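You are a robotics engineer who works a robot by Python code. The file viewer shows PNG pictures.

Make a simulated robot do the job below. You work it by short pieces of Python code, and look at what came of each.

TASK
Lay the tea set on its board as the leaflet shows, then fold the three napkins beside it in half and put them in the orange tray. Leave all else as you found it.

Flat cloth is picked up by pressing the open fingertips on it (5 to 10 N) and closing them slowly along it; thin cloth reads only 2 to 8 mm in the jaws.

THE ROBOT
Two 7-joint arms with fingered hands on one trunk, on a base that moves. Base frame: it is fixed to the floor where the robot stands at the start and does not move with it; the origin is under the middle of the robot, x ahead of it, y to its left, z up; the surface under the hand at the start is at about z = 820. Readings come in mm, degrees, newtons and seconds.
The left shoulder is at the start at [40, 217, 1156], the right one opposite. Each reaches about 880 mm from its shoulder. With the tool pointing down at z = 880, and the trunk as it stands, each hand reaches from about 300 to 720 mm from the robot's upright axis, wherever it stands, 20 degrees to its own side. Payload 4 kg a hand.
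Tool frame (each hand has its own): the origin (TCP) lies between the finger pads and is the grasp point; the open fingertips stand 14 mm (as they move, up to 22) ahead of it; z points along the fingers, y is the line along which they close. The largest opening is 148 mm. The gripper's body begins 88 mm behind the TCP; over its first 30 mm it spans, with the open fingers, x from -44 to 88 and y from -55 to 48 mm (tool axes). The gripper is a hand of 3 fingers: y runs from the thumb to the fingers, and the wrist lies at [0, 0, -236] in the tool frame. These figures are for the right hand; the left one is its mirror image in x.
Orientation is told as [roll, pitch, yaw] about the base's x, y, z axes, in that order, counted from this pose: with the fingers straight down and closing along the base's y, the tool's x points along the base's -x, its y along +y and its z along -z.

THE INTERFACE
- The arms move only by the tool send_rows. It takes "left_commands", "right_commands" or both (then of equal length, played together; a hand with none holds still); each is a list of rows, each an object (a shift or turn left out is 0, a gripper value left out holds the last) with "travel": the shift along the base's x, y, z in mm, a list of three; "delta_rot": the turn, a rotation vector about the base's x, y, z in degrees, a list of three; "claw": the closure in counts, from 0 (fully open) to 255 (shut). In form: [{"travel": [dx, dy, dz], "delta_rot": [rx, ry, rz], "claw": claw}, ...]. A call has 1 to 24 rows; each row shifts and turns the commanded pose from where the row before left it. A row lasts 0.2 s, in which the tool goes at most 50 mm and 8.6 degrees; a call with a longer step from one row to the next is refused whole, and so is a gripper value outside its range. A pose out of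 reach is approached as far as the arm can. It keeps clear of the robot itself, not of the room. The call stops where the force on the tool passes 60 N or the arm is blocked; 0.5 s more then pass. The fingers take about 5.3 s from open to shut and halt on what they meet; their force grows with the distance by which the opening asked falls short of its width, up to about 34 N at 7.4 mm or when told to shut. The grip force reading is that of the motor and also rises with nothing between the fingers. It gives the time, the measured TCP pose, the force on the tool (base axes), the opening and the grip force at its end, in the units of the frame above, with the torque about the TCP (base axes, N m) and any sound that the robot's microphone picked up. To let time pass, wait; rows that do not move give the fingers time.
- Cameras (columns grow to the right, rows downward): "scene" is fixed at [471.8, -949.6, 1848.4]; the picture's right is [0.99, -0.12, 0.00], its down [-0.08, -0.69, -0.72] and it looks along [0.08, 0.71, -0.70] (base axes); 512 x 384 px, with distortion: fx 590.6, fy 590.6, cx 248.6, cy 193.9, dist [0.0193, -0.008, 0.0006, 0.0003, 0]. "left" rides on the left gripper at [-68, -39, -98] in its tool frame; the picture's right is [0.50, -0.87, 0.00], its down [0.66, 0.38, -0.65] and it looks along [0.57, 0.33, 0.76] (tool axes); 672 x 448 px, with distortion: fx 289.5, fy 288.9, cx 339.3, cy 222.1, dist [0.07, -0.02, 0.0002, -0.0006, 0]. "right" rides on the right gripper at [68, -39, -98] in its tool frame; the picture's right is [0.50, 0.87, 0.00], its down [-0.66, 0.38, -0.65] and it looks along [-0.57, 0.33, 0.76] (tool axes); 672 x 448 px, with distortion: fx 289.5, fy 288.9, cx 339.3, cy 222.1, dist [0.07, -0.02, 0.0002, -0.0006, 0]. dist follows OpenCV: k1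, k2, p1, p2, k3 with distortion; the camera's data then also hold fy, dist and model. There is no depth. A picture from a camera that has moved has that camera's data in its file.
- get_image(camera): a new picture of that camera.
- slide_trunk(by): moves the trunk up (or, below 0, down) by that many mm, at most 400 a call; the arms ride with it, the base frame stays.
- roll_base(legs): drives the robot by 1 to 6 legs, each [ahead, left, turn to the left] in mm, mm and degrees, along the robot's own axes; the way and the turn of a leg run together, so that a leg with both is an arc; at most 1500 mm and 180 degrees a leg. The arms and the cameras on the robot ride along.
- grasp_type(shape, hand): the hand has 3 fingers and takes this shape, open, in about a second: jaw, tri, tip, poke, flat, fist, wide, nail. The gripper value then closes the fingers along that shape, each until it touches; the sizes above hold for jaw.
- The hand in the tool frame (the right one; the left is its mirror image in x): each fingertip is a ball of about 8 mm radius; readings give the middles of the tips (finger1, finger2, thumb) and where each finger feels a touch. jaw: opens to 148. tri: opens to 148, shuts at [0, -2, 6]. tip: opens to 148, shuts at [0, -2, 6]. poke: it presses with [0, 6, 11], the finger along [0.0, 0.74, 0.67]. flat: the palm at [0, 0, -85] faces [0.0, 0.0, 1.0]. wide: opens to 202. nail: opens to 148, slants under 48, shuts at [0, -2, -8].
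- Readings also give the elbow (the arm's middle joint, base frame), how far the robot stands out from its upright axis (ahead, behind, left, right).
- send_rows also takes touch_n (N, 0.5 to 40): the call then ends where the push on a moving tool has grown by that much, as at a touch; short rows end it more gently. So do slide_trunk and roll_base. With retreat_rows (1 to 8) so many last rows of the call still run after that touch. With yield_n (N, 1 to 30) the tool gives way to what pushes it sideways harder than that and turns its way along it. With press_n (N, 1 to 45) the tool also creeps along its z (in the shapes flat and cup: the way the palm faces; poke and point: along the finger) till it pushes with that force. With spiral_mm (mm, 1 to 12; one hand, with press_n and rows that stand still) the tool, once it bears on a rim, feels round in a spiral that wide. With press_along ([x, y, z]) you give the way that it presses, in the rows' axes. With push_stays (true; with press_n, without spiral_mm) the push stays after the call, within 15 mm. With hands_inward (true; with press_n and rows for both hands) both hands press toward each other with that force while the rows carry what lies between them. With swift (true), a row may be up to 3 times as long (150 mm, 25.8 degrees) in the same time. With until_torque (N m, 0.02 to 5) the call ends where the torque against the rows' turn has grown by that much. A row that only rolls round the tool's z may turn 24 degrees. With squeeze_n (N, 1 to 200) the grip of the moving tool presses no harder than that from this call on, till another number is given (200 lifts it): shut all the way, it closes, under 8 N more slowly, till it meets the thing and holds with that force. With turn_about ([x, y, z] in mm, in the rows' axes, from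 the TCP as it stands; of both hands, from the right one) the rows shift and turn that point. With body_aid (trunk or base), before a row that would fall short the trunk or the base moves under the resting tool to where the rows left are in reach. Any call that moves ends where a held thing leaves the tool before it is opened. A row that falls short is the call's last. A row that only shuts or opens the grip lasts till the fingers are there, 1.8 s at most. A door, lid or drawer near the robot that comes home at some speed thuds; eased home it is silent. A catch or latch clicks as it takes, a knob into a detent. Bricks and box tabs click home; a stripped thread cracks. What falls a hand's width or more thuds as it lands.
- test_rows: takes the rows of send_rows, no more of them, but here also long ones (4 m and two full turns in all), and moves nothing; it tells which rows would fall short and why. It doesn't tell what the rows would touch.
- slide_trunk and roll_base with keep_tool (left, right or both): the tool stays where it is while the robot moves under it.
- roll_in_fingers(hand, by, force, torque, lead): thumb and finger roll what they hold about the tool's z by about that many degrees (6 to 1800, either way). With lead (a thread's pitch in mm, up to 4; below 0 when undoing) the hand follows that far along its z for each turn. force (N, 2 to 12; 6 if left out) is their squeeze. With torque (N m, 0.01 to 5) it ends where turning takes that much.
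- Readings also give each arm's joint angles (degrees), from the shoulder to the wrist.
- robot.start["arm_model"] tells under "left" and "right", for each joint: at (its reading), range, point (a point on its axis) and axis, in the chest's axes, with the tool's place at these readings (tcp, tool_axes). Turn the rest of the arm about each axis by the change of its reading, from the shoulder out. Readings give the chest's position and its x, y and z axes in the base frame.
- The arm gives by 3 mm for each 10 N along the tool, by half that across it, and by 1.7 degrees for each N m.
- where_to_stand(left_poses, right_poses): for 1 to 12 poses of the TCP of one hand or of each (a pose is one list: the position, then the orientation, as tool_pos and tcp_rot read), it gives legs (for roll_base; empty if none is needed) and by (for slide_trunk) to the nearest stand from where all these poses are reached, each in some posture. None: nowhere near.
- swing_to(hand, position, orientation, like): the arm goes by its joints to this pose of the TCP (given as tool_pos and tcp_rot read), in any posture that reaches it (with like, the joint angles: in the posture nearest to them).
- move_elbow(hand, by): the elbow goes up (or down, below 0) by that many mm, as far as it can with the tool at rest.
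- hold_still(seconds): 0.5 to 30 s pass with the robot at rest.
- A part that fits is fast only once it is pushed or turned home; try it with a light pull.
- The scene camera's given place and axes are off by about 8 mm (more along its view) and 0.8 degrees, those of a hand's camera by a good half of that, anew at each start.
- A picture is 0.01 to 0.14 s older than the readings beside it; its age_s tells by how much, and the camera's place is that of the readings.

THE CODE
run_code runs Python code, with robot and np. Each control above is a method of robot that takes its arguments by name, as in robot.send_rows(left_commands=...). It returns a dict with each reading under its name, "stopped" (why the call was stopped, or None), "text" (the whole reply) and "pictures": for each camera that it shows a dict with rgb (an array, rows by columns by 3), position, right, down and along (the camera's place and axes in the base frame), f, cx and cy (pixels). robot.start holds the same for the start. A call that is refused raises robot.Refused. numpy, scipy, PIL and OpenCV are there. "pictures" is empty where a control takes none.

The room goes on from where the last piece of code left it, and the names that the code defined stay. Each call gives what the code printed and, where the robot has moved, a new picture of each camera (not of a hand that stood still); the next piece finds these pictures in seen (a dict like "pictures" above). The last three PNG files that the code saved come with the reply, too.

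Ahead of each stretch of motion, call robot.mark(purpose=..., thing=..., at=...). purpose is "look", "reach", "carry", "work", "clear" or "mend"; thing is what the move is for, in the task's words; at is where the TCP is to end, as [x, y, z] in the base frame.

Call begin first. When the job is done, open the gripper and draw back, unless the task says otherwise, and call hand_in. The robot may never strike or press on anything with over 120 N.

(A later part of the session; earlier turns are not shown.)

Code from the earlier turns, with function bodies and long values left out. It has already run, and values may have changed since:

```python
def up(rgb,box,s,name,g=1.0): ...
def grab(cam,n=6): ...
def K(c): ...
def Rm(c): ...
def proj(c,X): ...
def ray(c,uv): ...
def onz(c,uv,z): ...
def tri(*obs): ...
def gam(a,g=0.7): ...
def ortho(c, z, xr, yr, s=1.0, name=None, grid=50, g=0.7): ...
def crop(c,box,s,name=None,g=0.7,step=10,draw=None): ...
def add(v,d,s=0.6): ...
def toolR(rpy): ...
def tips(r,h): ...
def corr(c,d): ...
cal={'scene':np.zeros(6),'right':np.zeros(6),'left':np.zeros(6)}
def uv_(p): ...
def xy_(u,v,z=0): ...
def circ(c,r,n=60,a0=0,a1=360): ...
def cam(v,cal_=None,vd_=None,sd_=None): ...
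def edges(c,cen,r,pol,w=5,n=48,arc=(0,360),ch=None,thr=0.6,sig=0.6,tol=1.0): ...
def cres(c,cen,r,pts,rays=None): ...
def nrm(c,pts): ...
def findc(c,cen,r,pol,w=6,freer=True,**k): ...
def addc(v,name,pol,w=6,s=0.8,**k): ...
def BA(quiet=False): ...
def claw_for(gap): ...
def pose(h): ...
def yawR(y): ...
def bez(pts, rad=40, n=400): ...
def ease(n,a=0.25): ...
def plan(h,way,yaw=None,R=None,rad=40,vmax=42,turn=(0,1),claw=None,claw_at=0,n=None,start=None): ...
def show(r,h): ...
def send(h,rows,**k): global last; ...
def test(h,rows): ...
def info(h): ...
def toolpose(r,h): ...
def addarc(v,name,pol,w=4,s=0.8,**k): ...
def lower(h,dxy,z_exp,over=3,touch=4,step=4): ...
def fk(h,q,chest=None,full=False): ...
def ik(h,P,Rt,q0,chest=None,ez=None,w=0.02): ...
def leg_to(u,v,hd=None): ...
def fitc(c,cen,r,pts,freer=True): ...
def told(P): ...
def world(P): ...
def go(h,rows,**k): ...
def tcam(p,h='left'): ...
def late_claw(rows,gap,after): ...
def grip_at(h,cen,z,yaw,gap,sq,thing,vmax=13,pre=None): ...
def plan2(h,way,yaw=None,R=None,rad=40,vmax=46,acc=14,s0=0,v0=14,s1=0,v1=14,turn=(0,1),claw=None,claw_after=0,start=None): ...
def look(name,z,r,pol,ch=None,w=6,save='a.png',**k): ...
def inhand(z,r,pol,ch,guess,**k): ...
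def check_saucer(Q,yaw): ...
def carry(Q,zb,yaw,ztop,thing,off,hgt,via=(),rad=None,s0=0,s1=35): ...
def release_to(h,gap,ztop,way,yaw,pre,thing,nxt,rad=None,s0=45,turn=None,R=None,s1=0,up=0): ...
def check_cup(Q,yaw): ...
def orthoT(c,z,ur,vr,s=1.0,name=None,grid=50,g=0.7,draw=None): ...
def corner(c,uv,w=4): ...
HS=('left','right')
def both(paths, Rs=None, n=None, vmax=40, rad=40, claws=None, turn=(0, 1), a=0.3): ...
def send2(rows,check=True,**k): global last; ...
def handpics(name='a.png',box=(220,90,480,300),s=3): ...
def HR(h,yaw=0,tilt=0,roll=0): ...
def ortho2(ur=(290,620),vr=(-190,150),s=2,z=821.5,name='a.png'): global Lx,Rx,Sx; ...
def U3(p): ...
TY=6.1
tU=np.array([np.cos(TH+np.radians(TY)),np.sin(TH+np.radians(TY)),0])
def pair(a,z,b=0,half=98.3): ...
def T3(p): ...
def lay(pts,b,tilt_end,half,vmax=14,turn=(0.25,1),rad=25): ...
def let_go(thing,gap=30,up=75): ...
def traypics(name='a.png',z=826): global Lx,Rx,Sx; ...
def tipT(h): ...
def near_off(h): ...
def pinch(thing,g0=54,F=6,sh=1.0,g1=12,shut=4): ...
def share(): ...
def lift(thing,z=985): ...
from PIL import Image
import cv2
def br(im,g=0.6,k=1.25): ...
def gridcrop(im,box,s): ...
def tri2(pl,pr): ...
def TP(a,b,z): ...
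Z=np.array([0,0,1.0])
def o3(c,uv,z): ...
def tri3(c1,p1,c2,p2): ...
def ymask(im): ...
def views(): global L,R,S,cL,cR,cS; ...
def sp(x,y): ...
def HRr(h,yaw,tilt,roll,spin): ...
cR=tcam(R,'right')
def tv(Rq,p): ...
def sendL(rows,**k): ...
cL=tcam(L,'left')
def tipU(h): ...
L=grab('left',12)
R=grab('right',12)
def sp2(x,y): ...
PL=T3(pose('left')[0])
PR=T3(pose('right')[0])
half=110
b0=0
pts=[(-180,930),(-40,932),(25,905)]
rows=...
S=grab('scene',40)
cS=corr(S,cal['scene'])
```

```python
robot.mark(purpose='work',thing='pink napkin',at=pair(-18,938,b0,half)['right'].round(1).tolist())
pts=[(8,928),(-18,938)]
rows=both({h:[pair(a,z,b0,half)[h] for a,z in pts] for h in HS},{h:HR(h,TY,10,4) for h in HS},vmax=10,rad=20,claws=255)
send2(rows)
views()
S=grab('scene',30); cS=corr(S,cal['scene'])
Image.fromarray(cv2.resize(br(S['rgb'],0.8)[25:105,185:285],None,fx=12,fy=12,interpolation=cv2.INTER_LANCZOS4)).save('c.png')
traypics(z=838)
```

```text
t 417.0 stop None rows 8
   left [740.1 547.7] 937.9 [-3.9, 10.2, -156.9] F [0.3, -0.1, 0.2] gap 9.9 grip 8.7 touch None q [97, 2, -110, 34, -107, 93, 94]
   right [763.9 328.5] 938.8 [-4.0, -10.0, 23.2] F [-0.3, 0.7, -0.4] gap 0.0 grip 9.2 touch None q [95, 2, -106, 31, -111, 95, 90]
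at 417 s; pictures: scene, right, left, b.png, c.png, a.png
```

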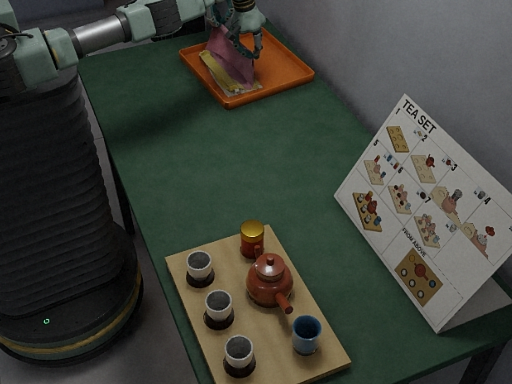

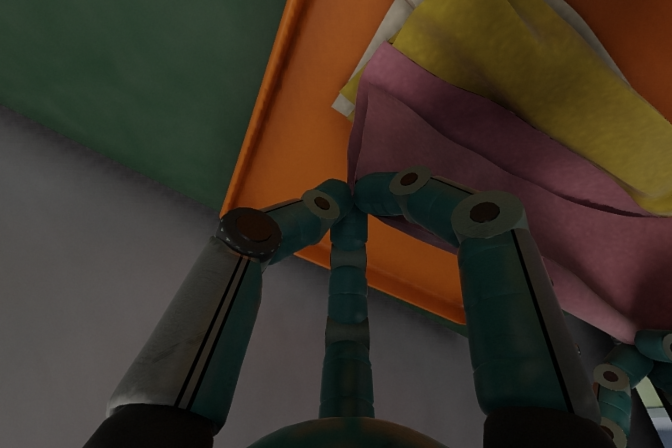

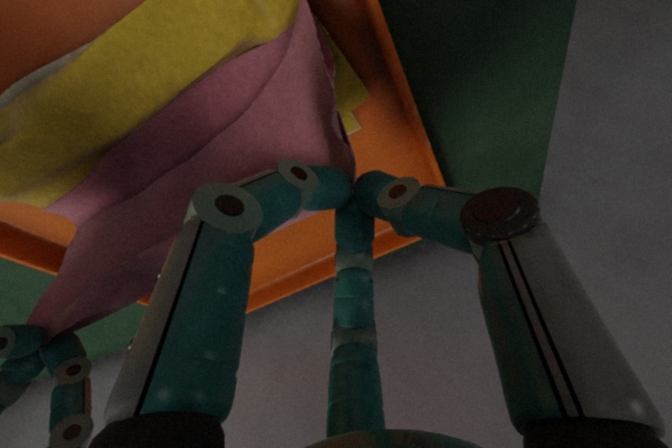

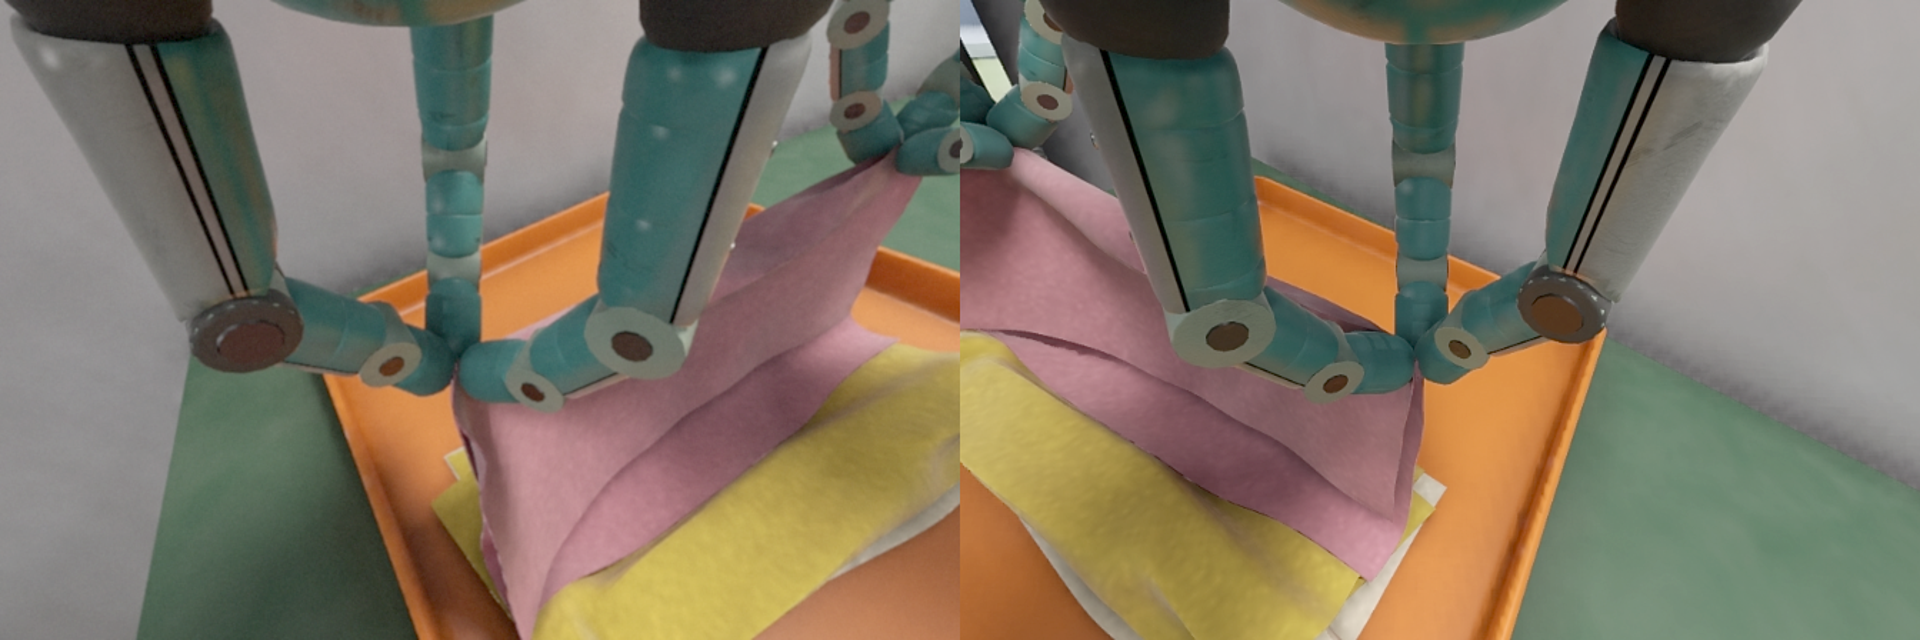

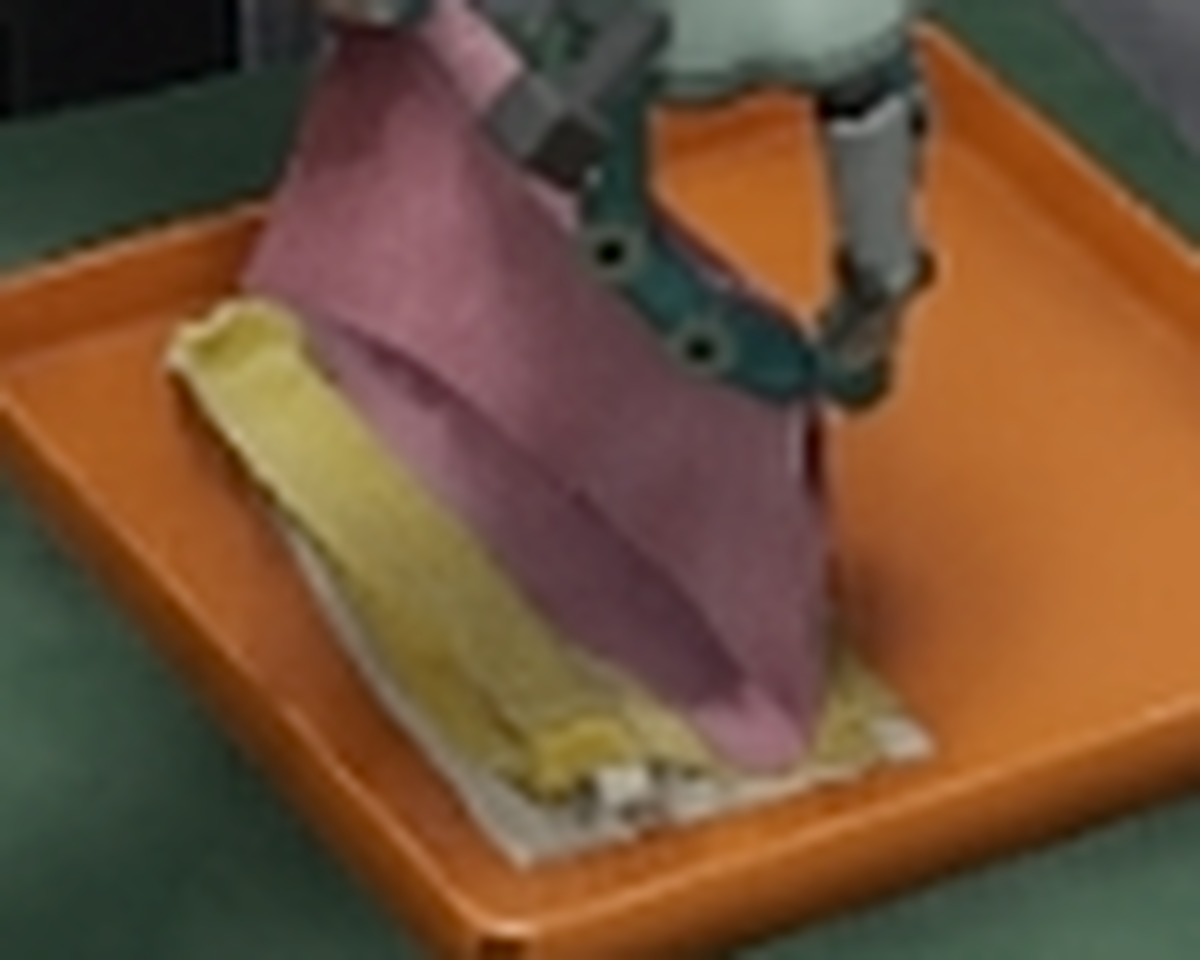

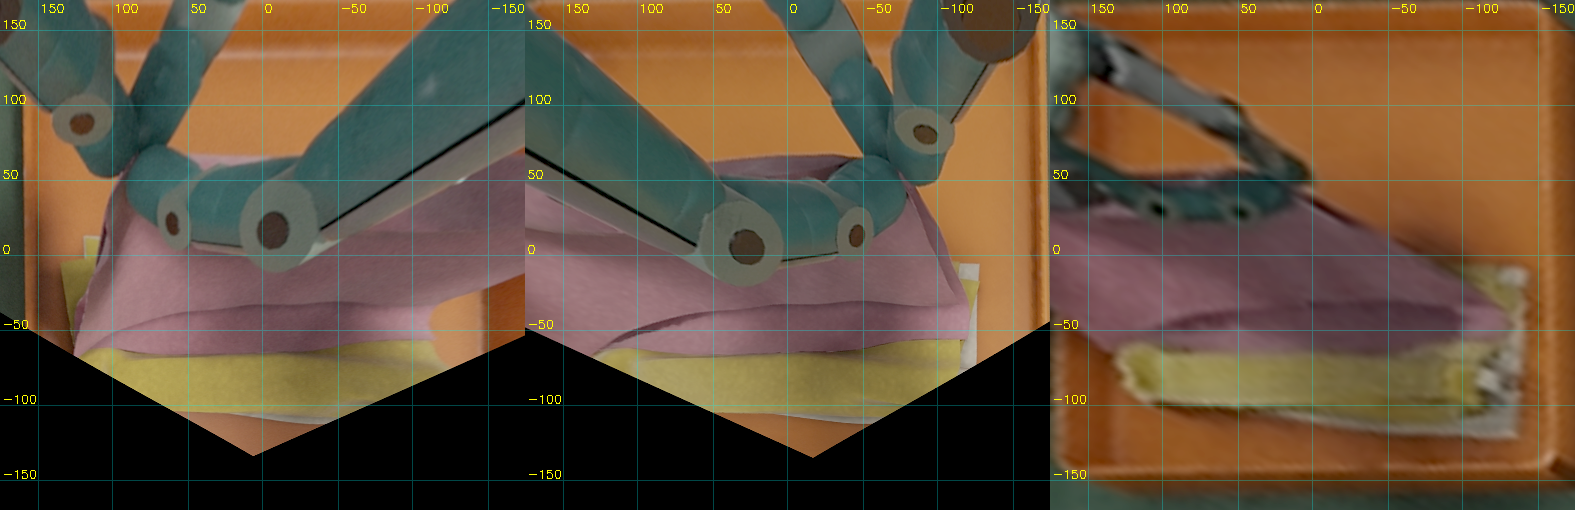

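```python
robot.mark(purpose='work',thing='pink napkin',at=TP(-45,-110,943).round(1).tolist())
rows=both({'left':[TP(-22,110,943),TP(-36,110,942)],'right':[TP(-24,-110,945),TP(-45,-110,943)]},{h:HR(h,TY,8,4) for h in HS},vmax=8,rad=8,claws=255)
send2(rows)
views()
S=grab('scene',30); cS=corr(S,cal['scene'])
Image.fromarray(cv2.resize(br(S['rgb'],0.8)[25:105,180:280],None,fx=12,fy=12,interpolation=cv2.INTER_LANCZOS4)).save('c.png')
traypics(z=840)
```

```text
t 419.2 stop None rows 5
   left [722.8 545.8] 942.1 [-4.1, 8.1, -156.8] F [-0.4, -0.2, 0.3] gap 9.9 grip 9.4 touch None q [98, 5, -110, 40, -107, 95, 97]
   right [735.1 325.1] 942.4 [-3.6, -8.2, 23.1] F [-0.1, 0.1, -0.2] gap 0.0 grip 9.1 touch None q [98, 8, -105, 47, -112, 96, 98]
at 419 s; pictures: scene, right, left, b.png, c.png, a.png
```

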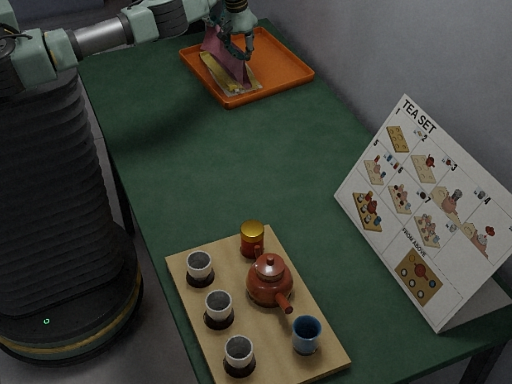

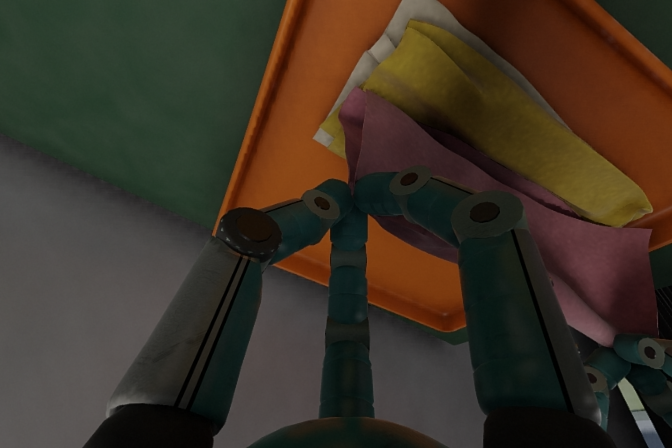

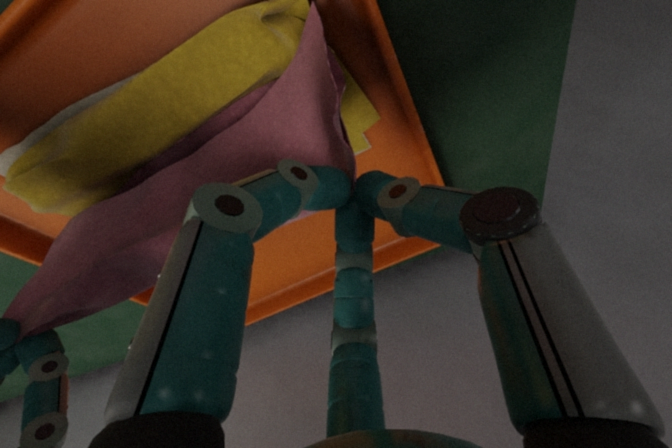

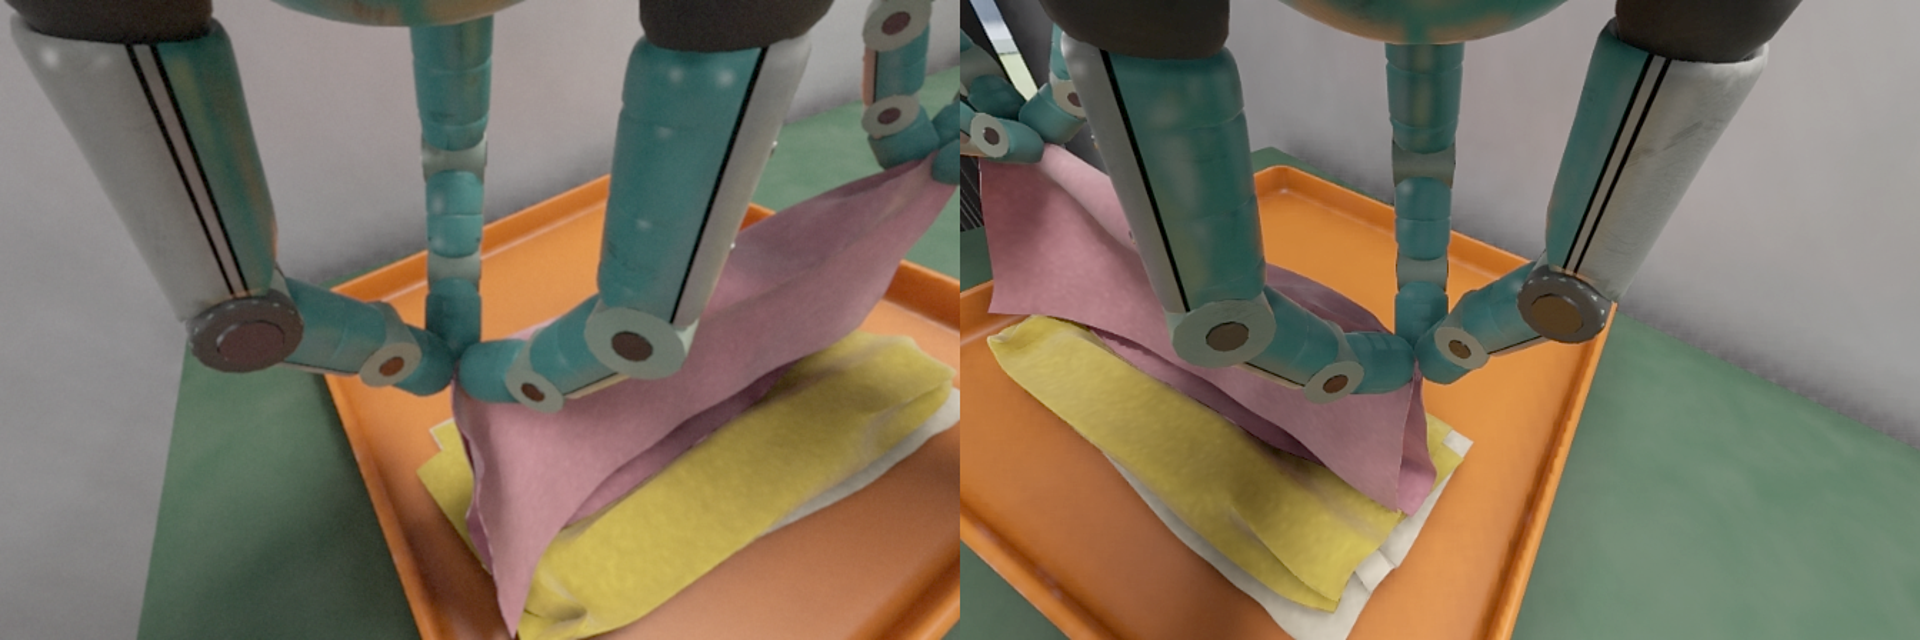

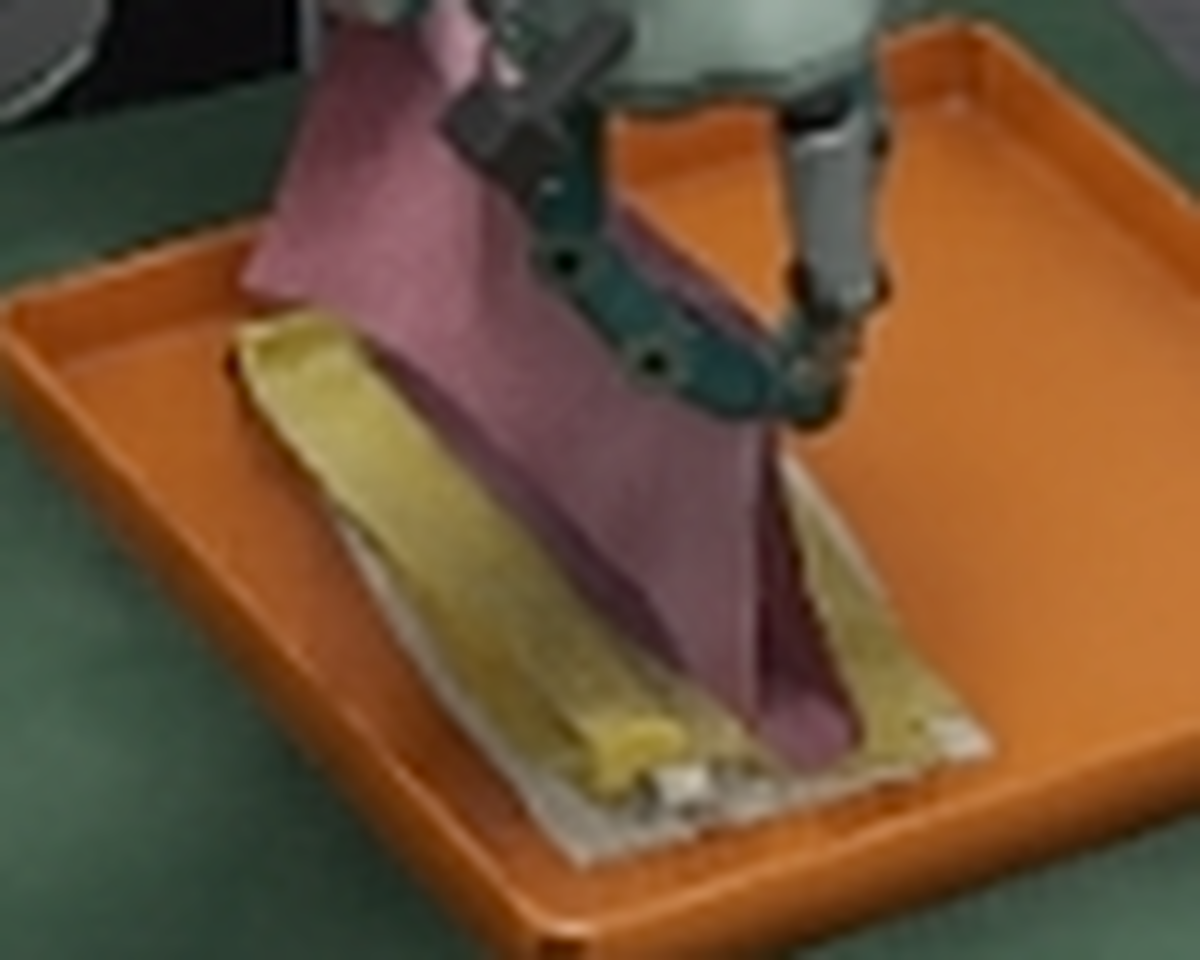

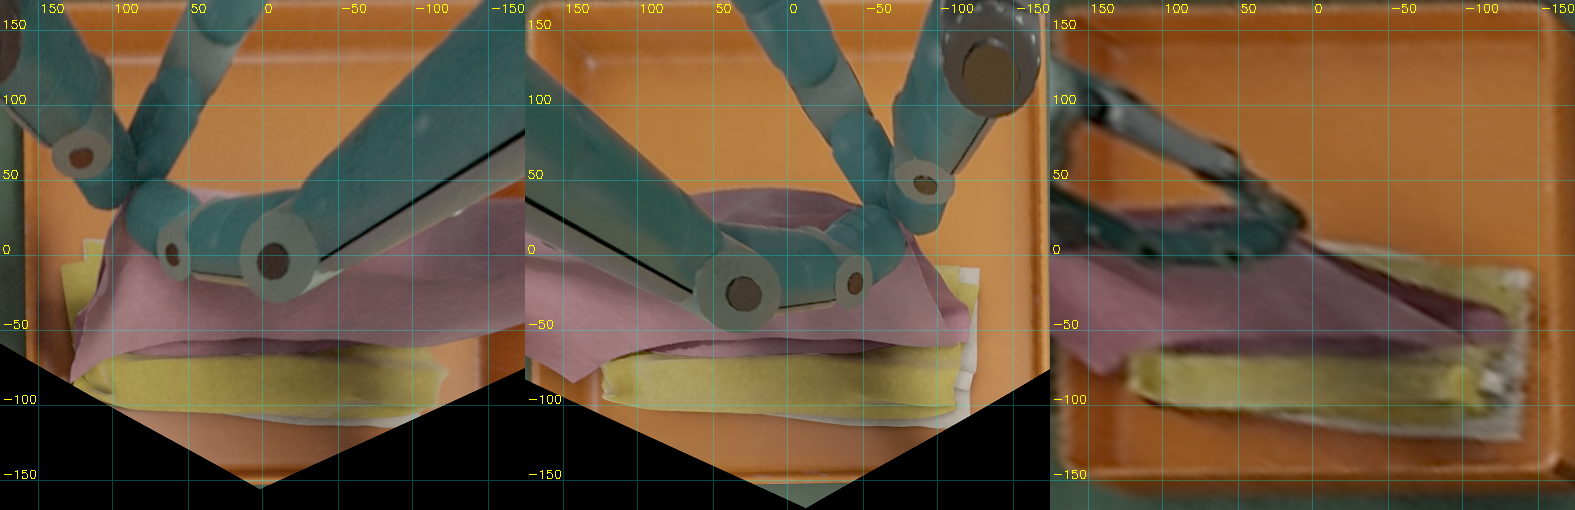

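```python
def sp3(x,y): return (180+x/12-0.5,25+y/12-0.5)
print('top R',tri3(cR,(365,91),cS,sp3(755,725)),tri3(cR,(365,91),cL,(72,217)))
print('top L',tri3(cL,(312,0),cR,(651,229)))
print('bottom R',o3(cR,(357,87),836))
Image.fromarray(np.hstack([gridcrop(np.clip(np.asarray(R['rgb'])*1.6,0,255),(320,60,470,200),6),gridcrop(np.clip(np.asarray(L['rgb'])*1.6,0,255),(20,150,170,290),6)])).save('a.png')
```

```text
top R (array([ -60.8, -113.6,  845.8]), 0.5) (array([ -59.3, -112.5,  838.6]), 2.6)
top L (array([-86.9, 128.8, 849.5]), 0.2)
bottom R [ -56.3 -117.9  836. ]
at 419 s; pictures: a.png
```

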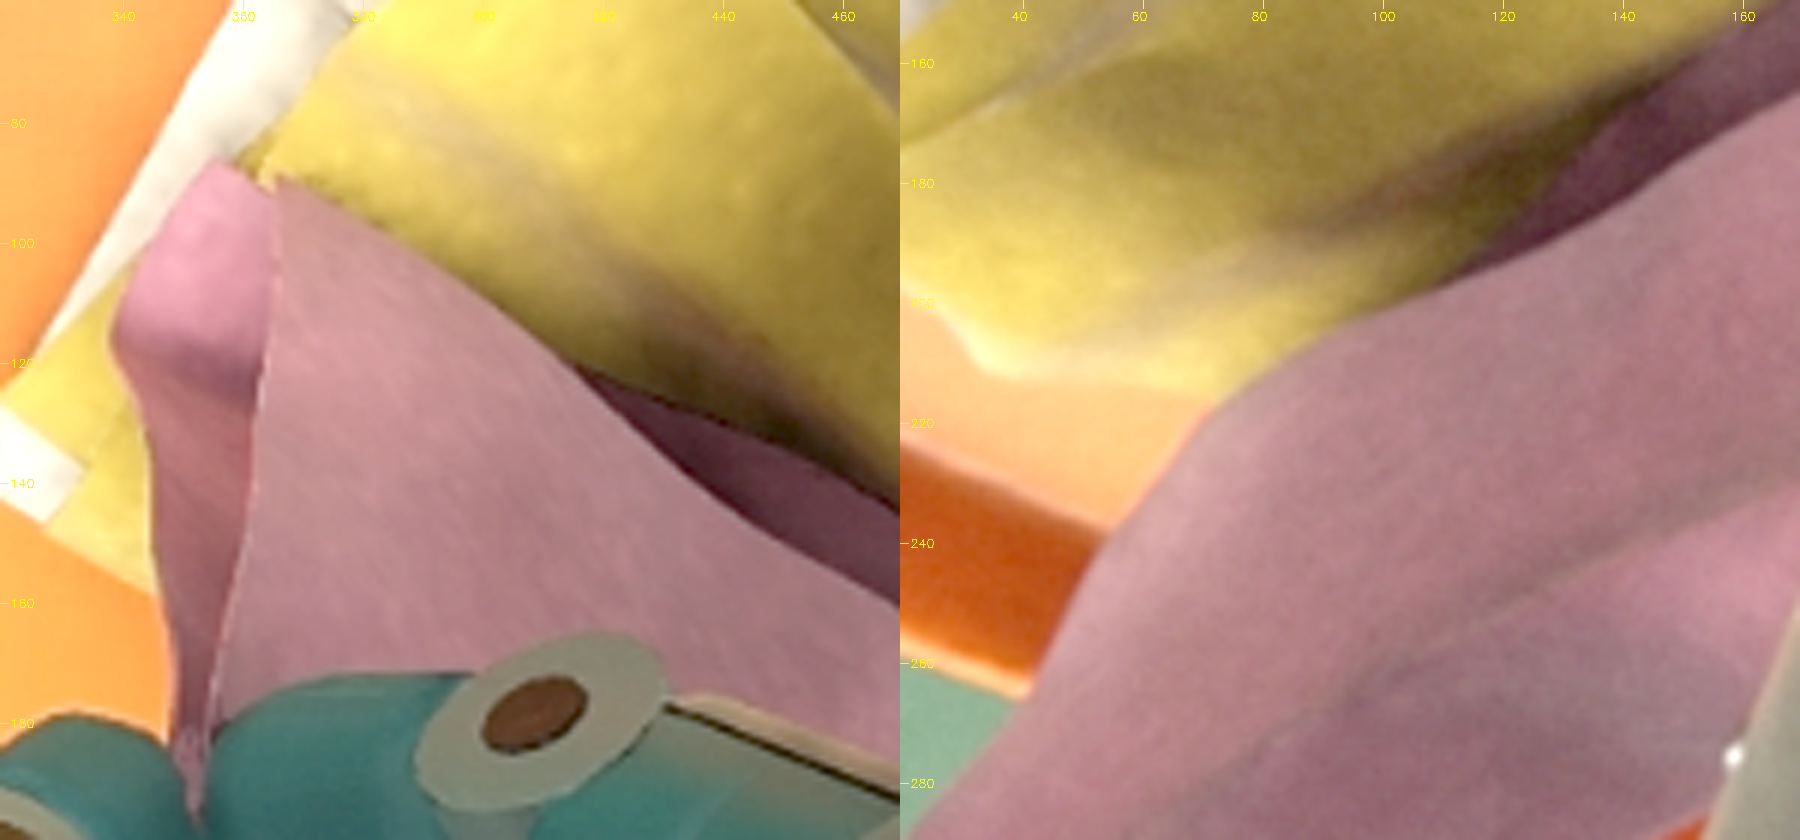

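```python
robot.mark(purpose='work',thing='pink napkin',at=TP(32,-110,853).round(1).tolist())
pr=[TP(-44,-110,930),TP(-10,-110,917),TP(19,-110,889),TP(32,-110,854)]
pl=[TP(-34,110,931),TP(-3,110,917),TP(22,110,889),TP(35,110,854)]
rows=both({'left':pl,'right':pr},{h:HR(h,TY,27,4) for h in HS},vmax=11,rad=14,claws=255,turn=(0.1,0.95))
send2(rows)
print([ (h,T3(pose(h)[0]).round(1)) for h in HS])
views()
S=grab('scene',30); cS=corr(S,cal['scene'])
Image.fromarray(cv2.resize(br(S['rgb'],0.8)[30:110,190:300],None,fx=11,fy=11,interpolation=cv2.INTER_LANCZOS4)).save('c.png')
traypics(z=838)
```

```text
t 423.6 stop None rows 15
   left [793.  553.1] 853.4 [-4.1, 26.8, -156.7] F [0.1, 0.1, -0.6] gap 9.9 grip 8.5 touch None q [87, 4, -109, 37, -116, 67, 115]
   right [815.5 334.8] 854.1 [-4.0, -26.8, 23.2] F [-0.1, 0.2, 0.1] gap 0.0 grip 9.6 touch None q [86, 4, -103, 37, -121, 68, 111]
[('left', array([ 34.9, 110. , 853.4])), ('right', array([  34.1, -109.5,  854.1]))]
at 424 s; pictures: scene, right, left, b.png, c.png, a.png
```

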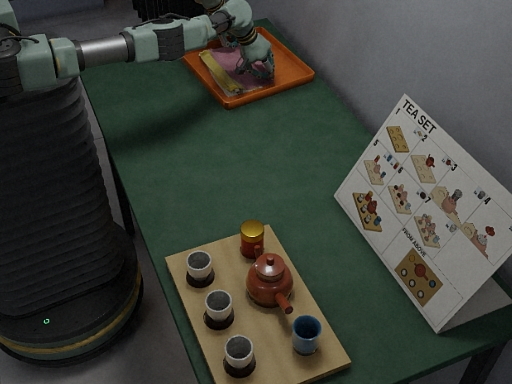

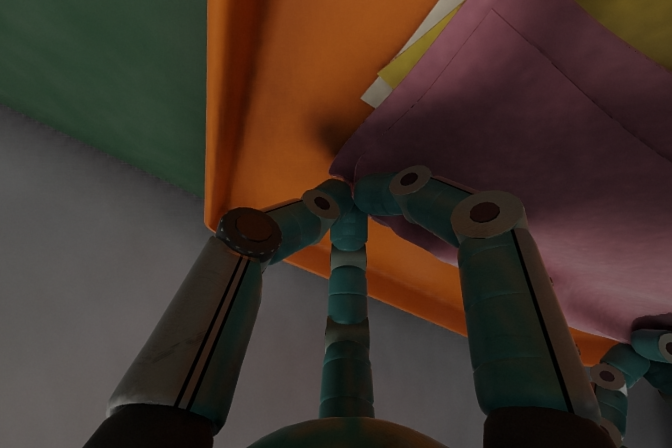

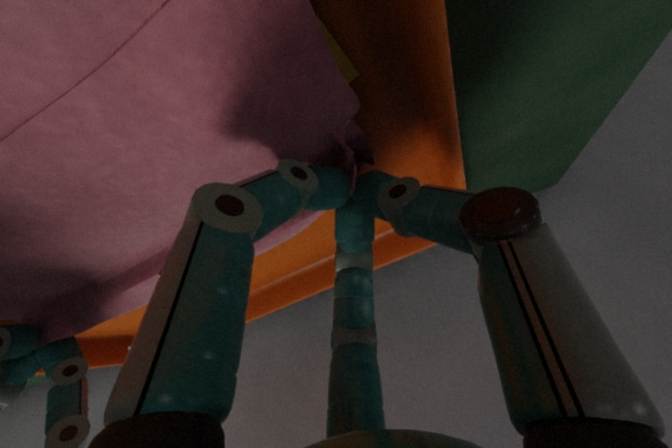

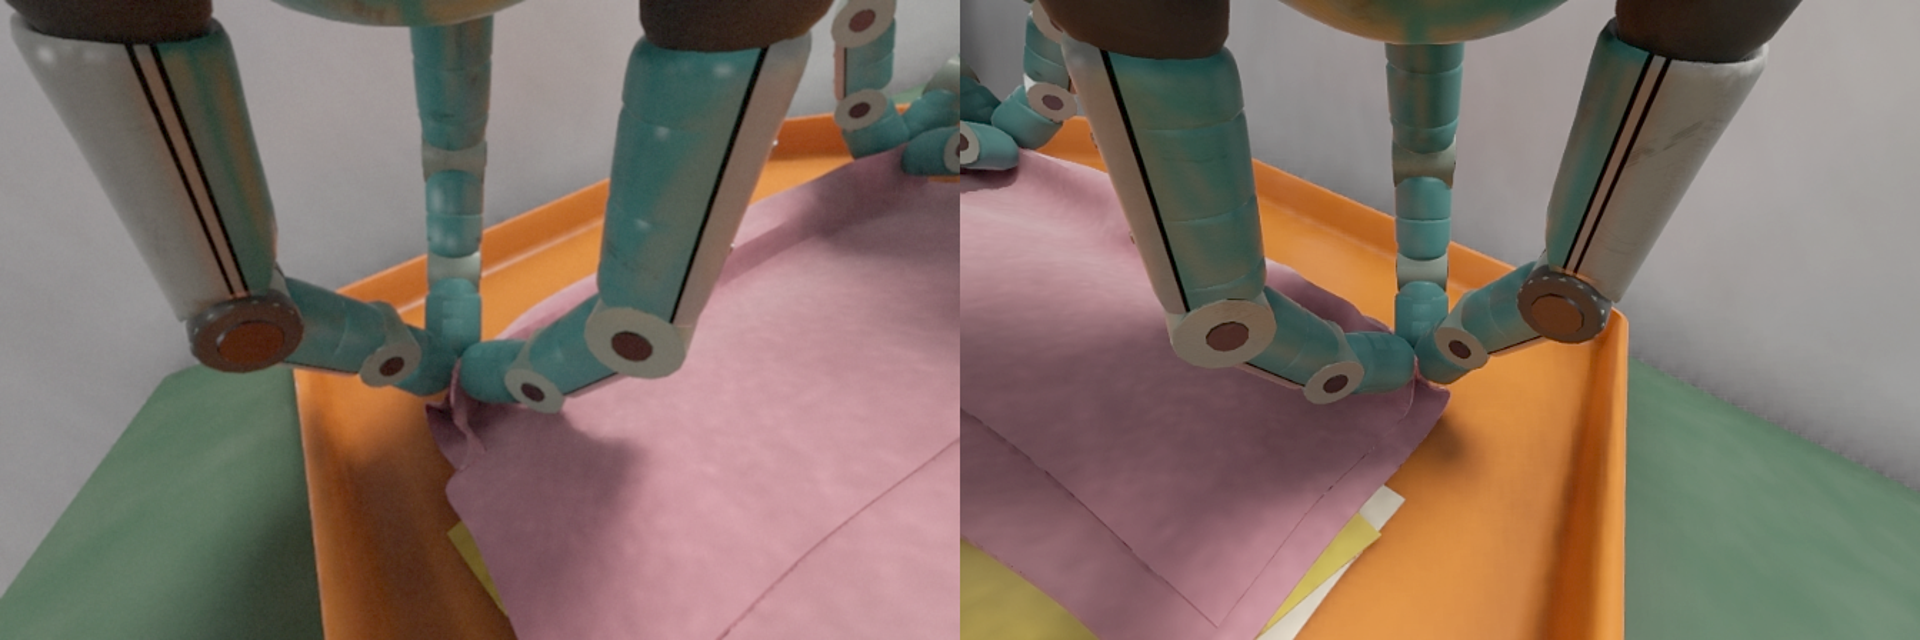

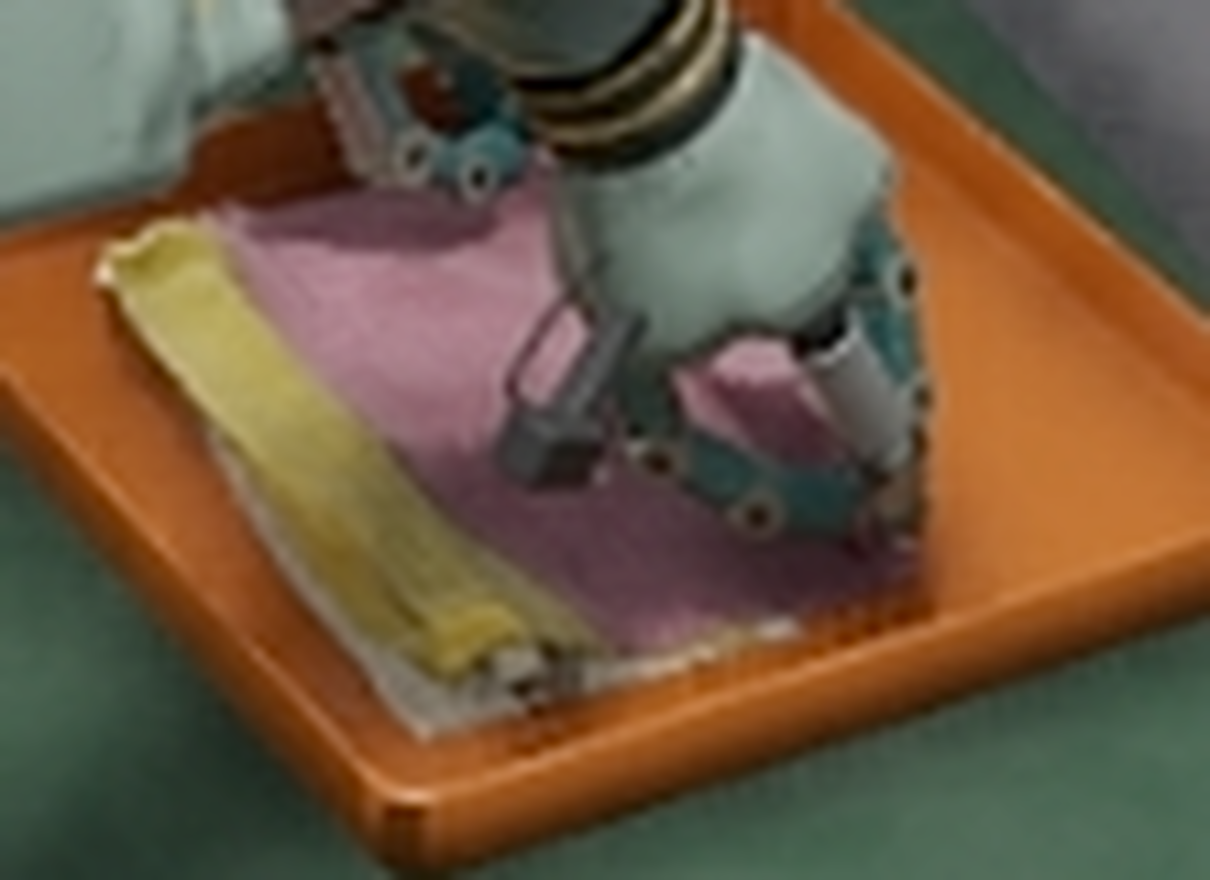

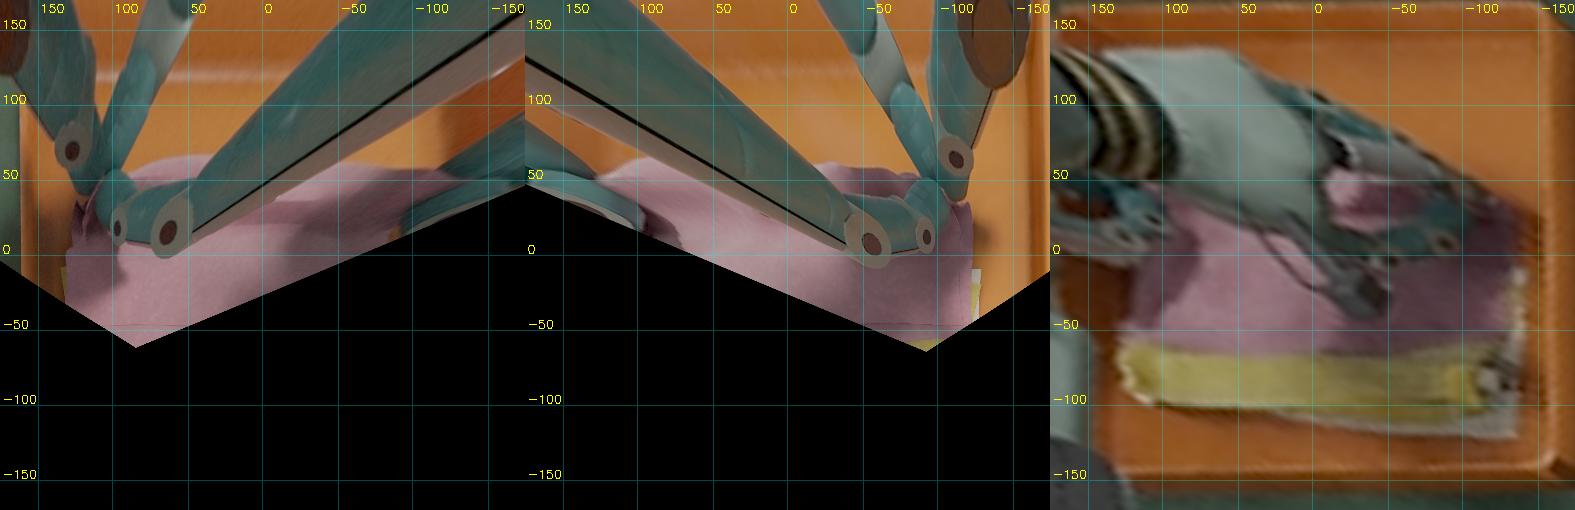

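```python
robot.mark(purpose='clear',thing='pink napkin',at=TP(30,-110,930).round(1).tolist())
send2({h:[dict(claw=claw_for(26))] for h in HS},check=False)
P={h:pose(h)[0] for h in HS}
rows=both({h:[P[h]+Z*25+tU*8,P[h]+Z*80-tU*10] for h in HS},None,vmax=16,rad=20,claws=claw_for(26))
send2(rows)
views()
S=grab('scene',30); cS=corr(S,cal['scene'])
Image.fromarray(cv2.resize(br(S['rgb'],0.8)[30:110,190:300],None,fx=11,fy=11,interpolation=cv2.INTER_LANCZOS4)).save('c.png')
traypics(z=834)
```

```text
t 424.6 stop None rows 1
   left [793.  553.2] 853.5 [-4.1, 26.8, -156.7] F [-0.3, 0.0, -0.8] gap 25.7 grip 0.0 touch None q [87, 4, -109, 37, -116, 67, 115]
   right [815.5 334.9] 854.1 [-4.0, -26.8, 23.2] F [-0.2, -0.2, -0.4] gap 25.1 grip 0.1 touch None q [86, 4, -103, 37, -120, 68, 111]
t 427.4 stop None rows 7
   left [782.1 552.3] 933.8 [-4.1, 26.8, -156.7] F [0.4, -0.1, -1.1] gap 26.0 grip 0.1 touch None q [96, 8, -110, 49, -116, 74, 117]
   right [806. 334.] 934.8 [-4.0, -26.8, 23.1] F [-0.4, 0.0, -0.8] gap 25.1 grip 0.1 touch None q [94, 9, -104, 47, -120, 76, 112]
at 427 s; pictures: scene, right, left, b.png, c.png, a.png
```

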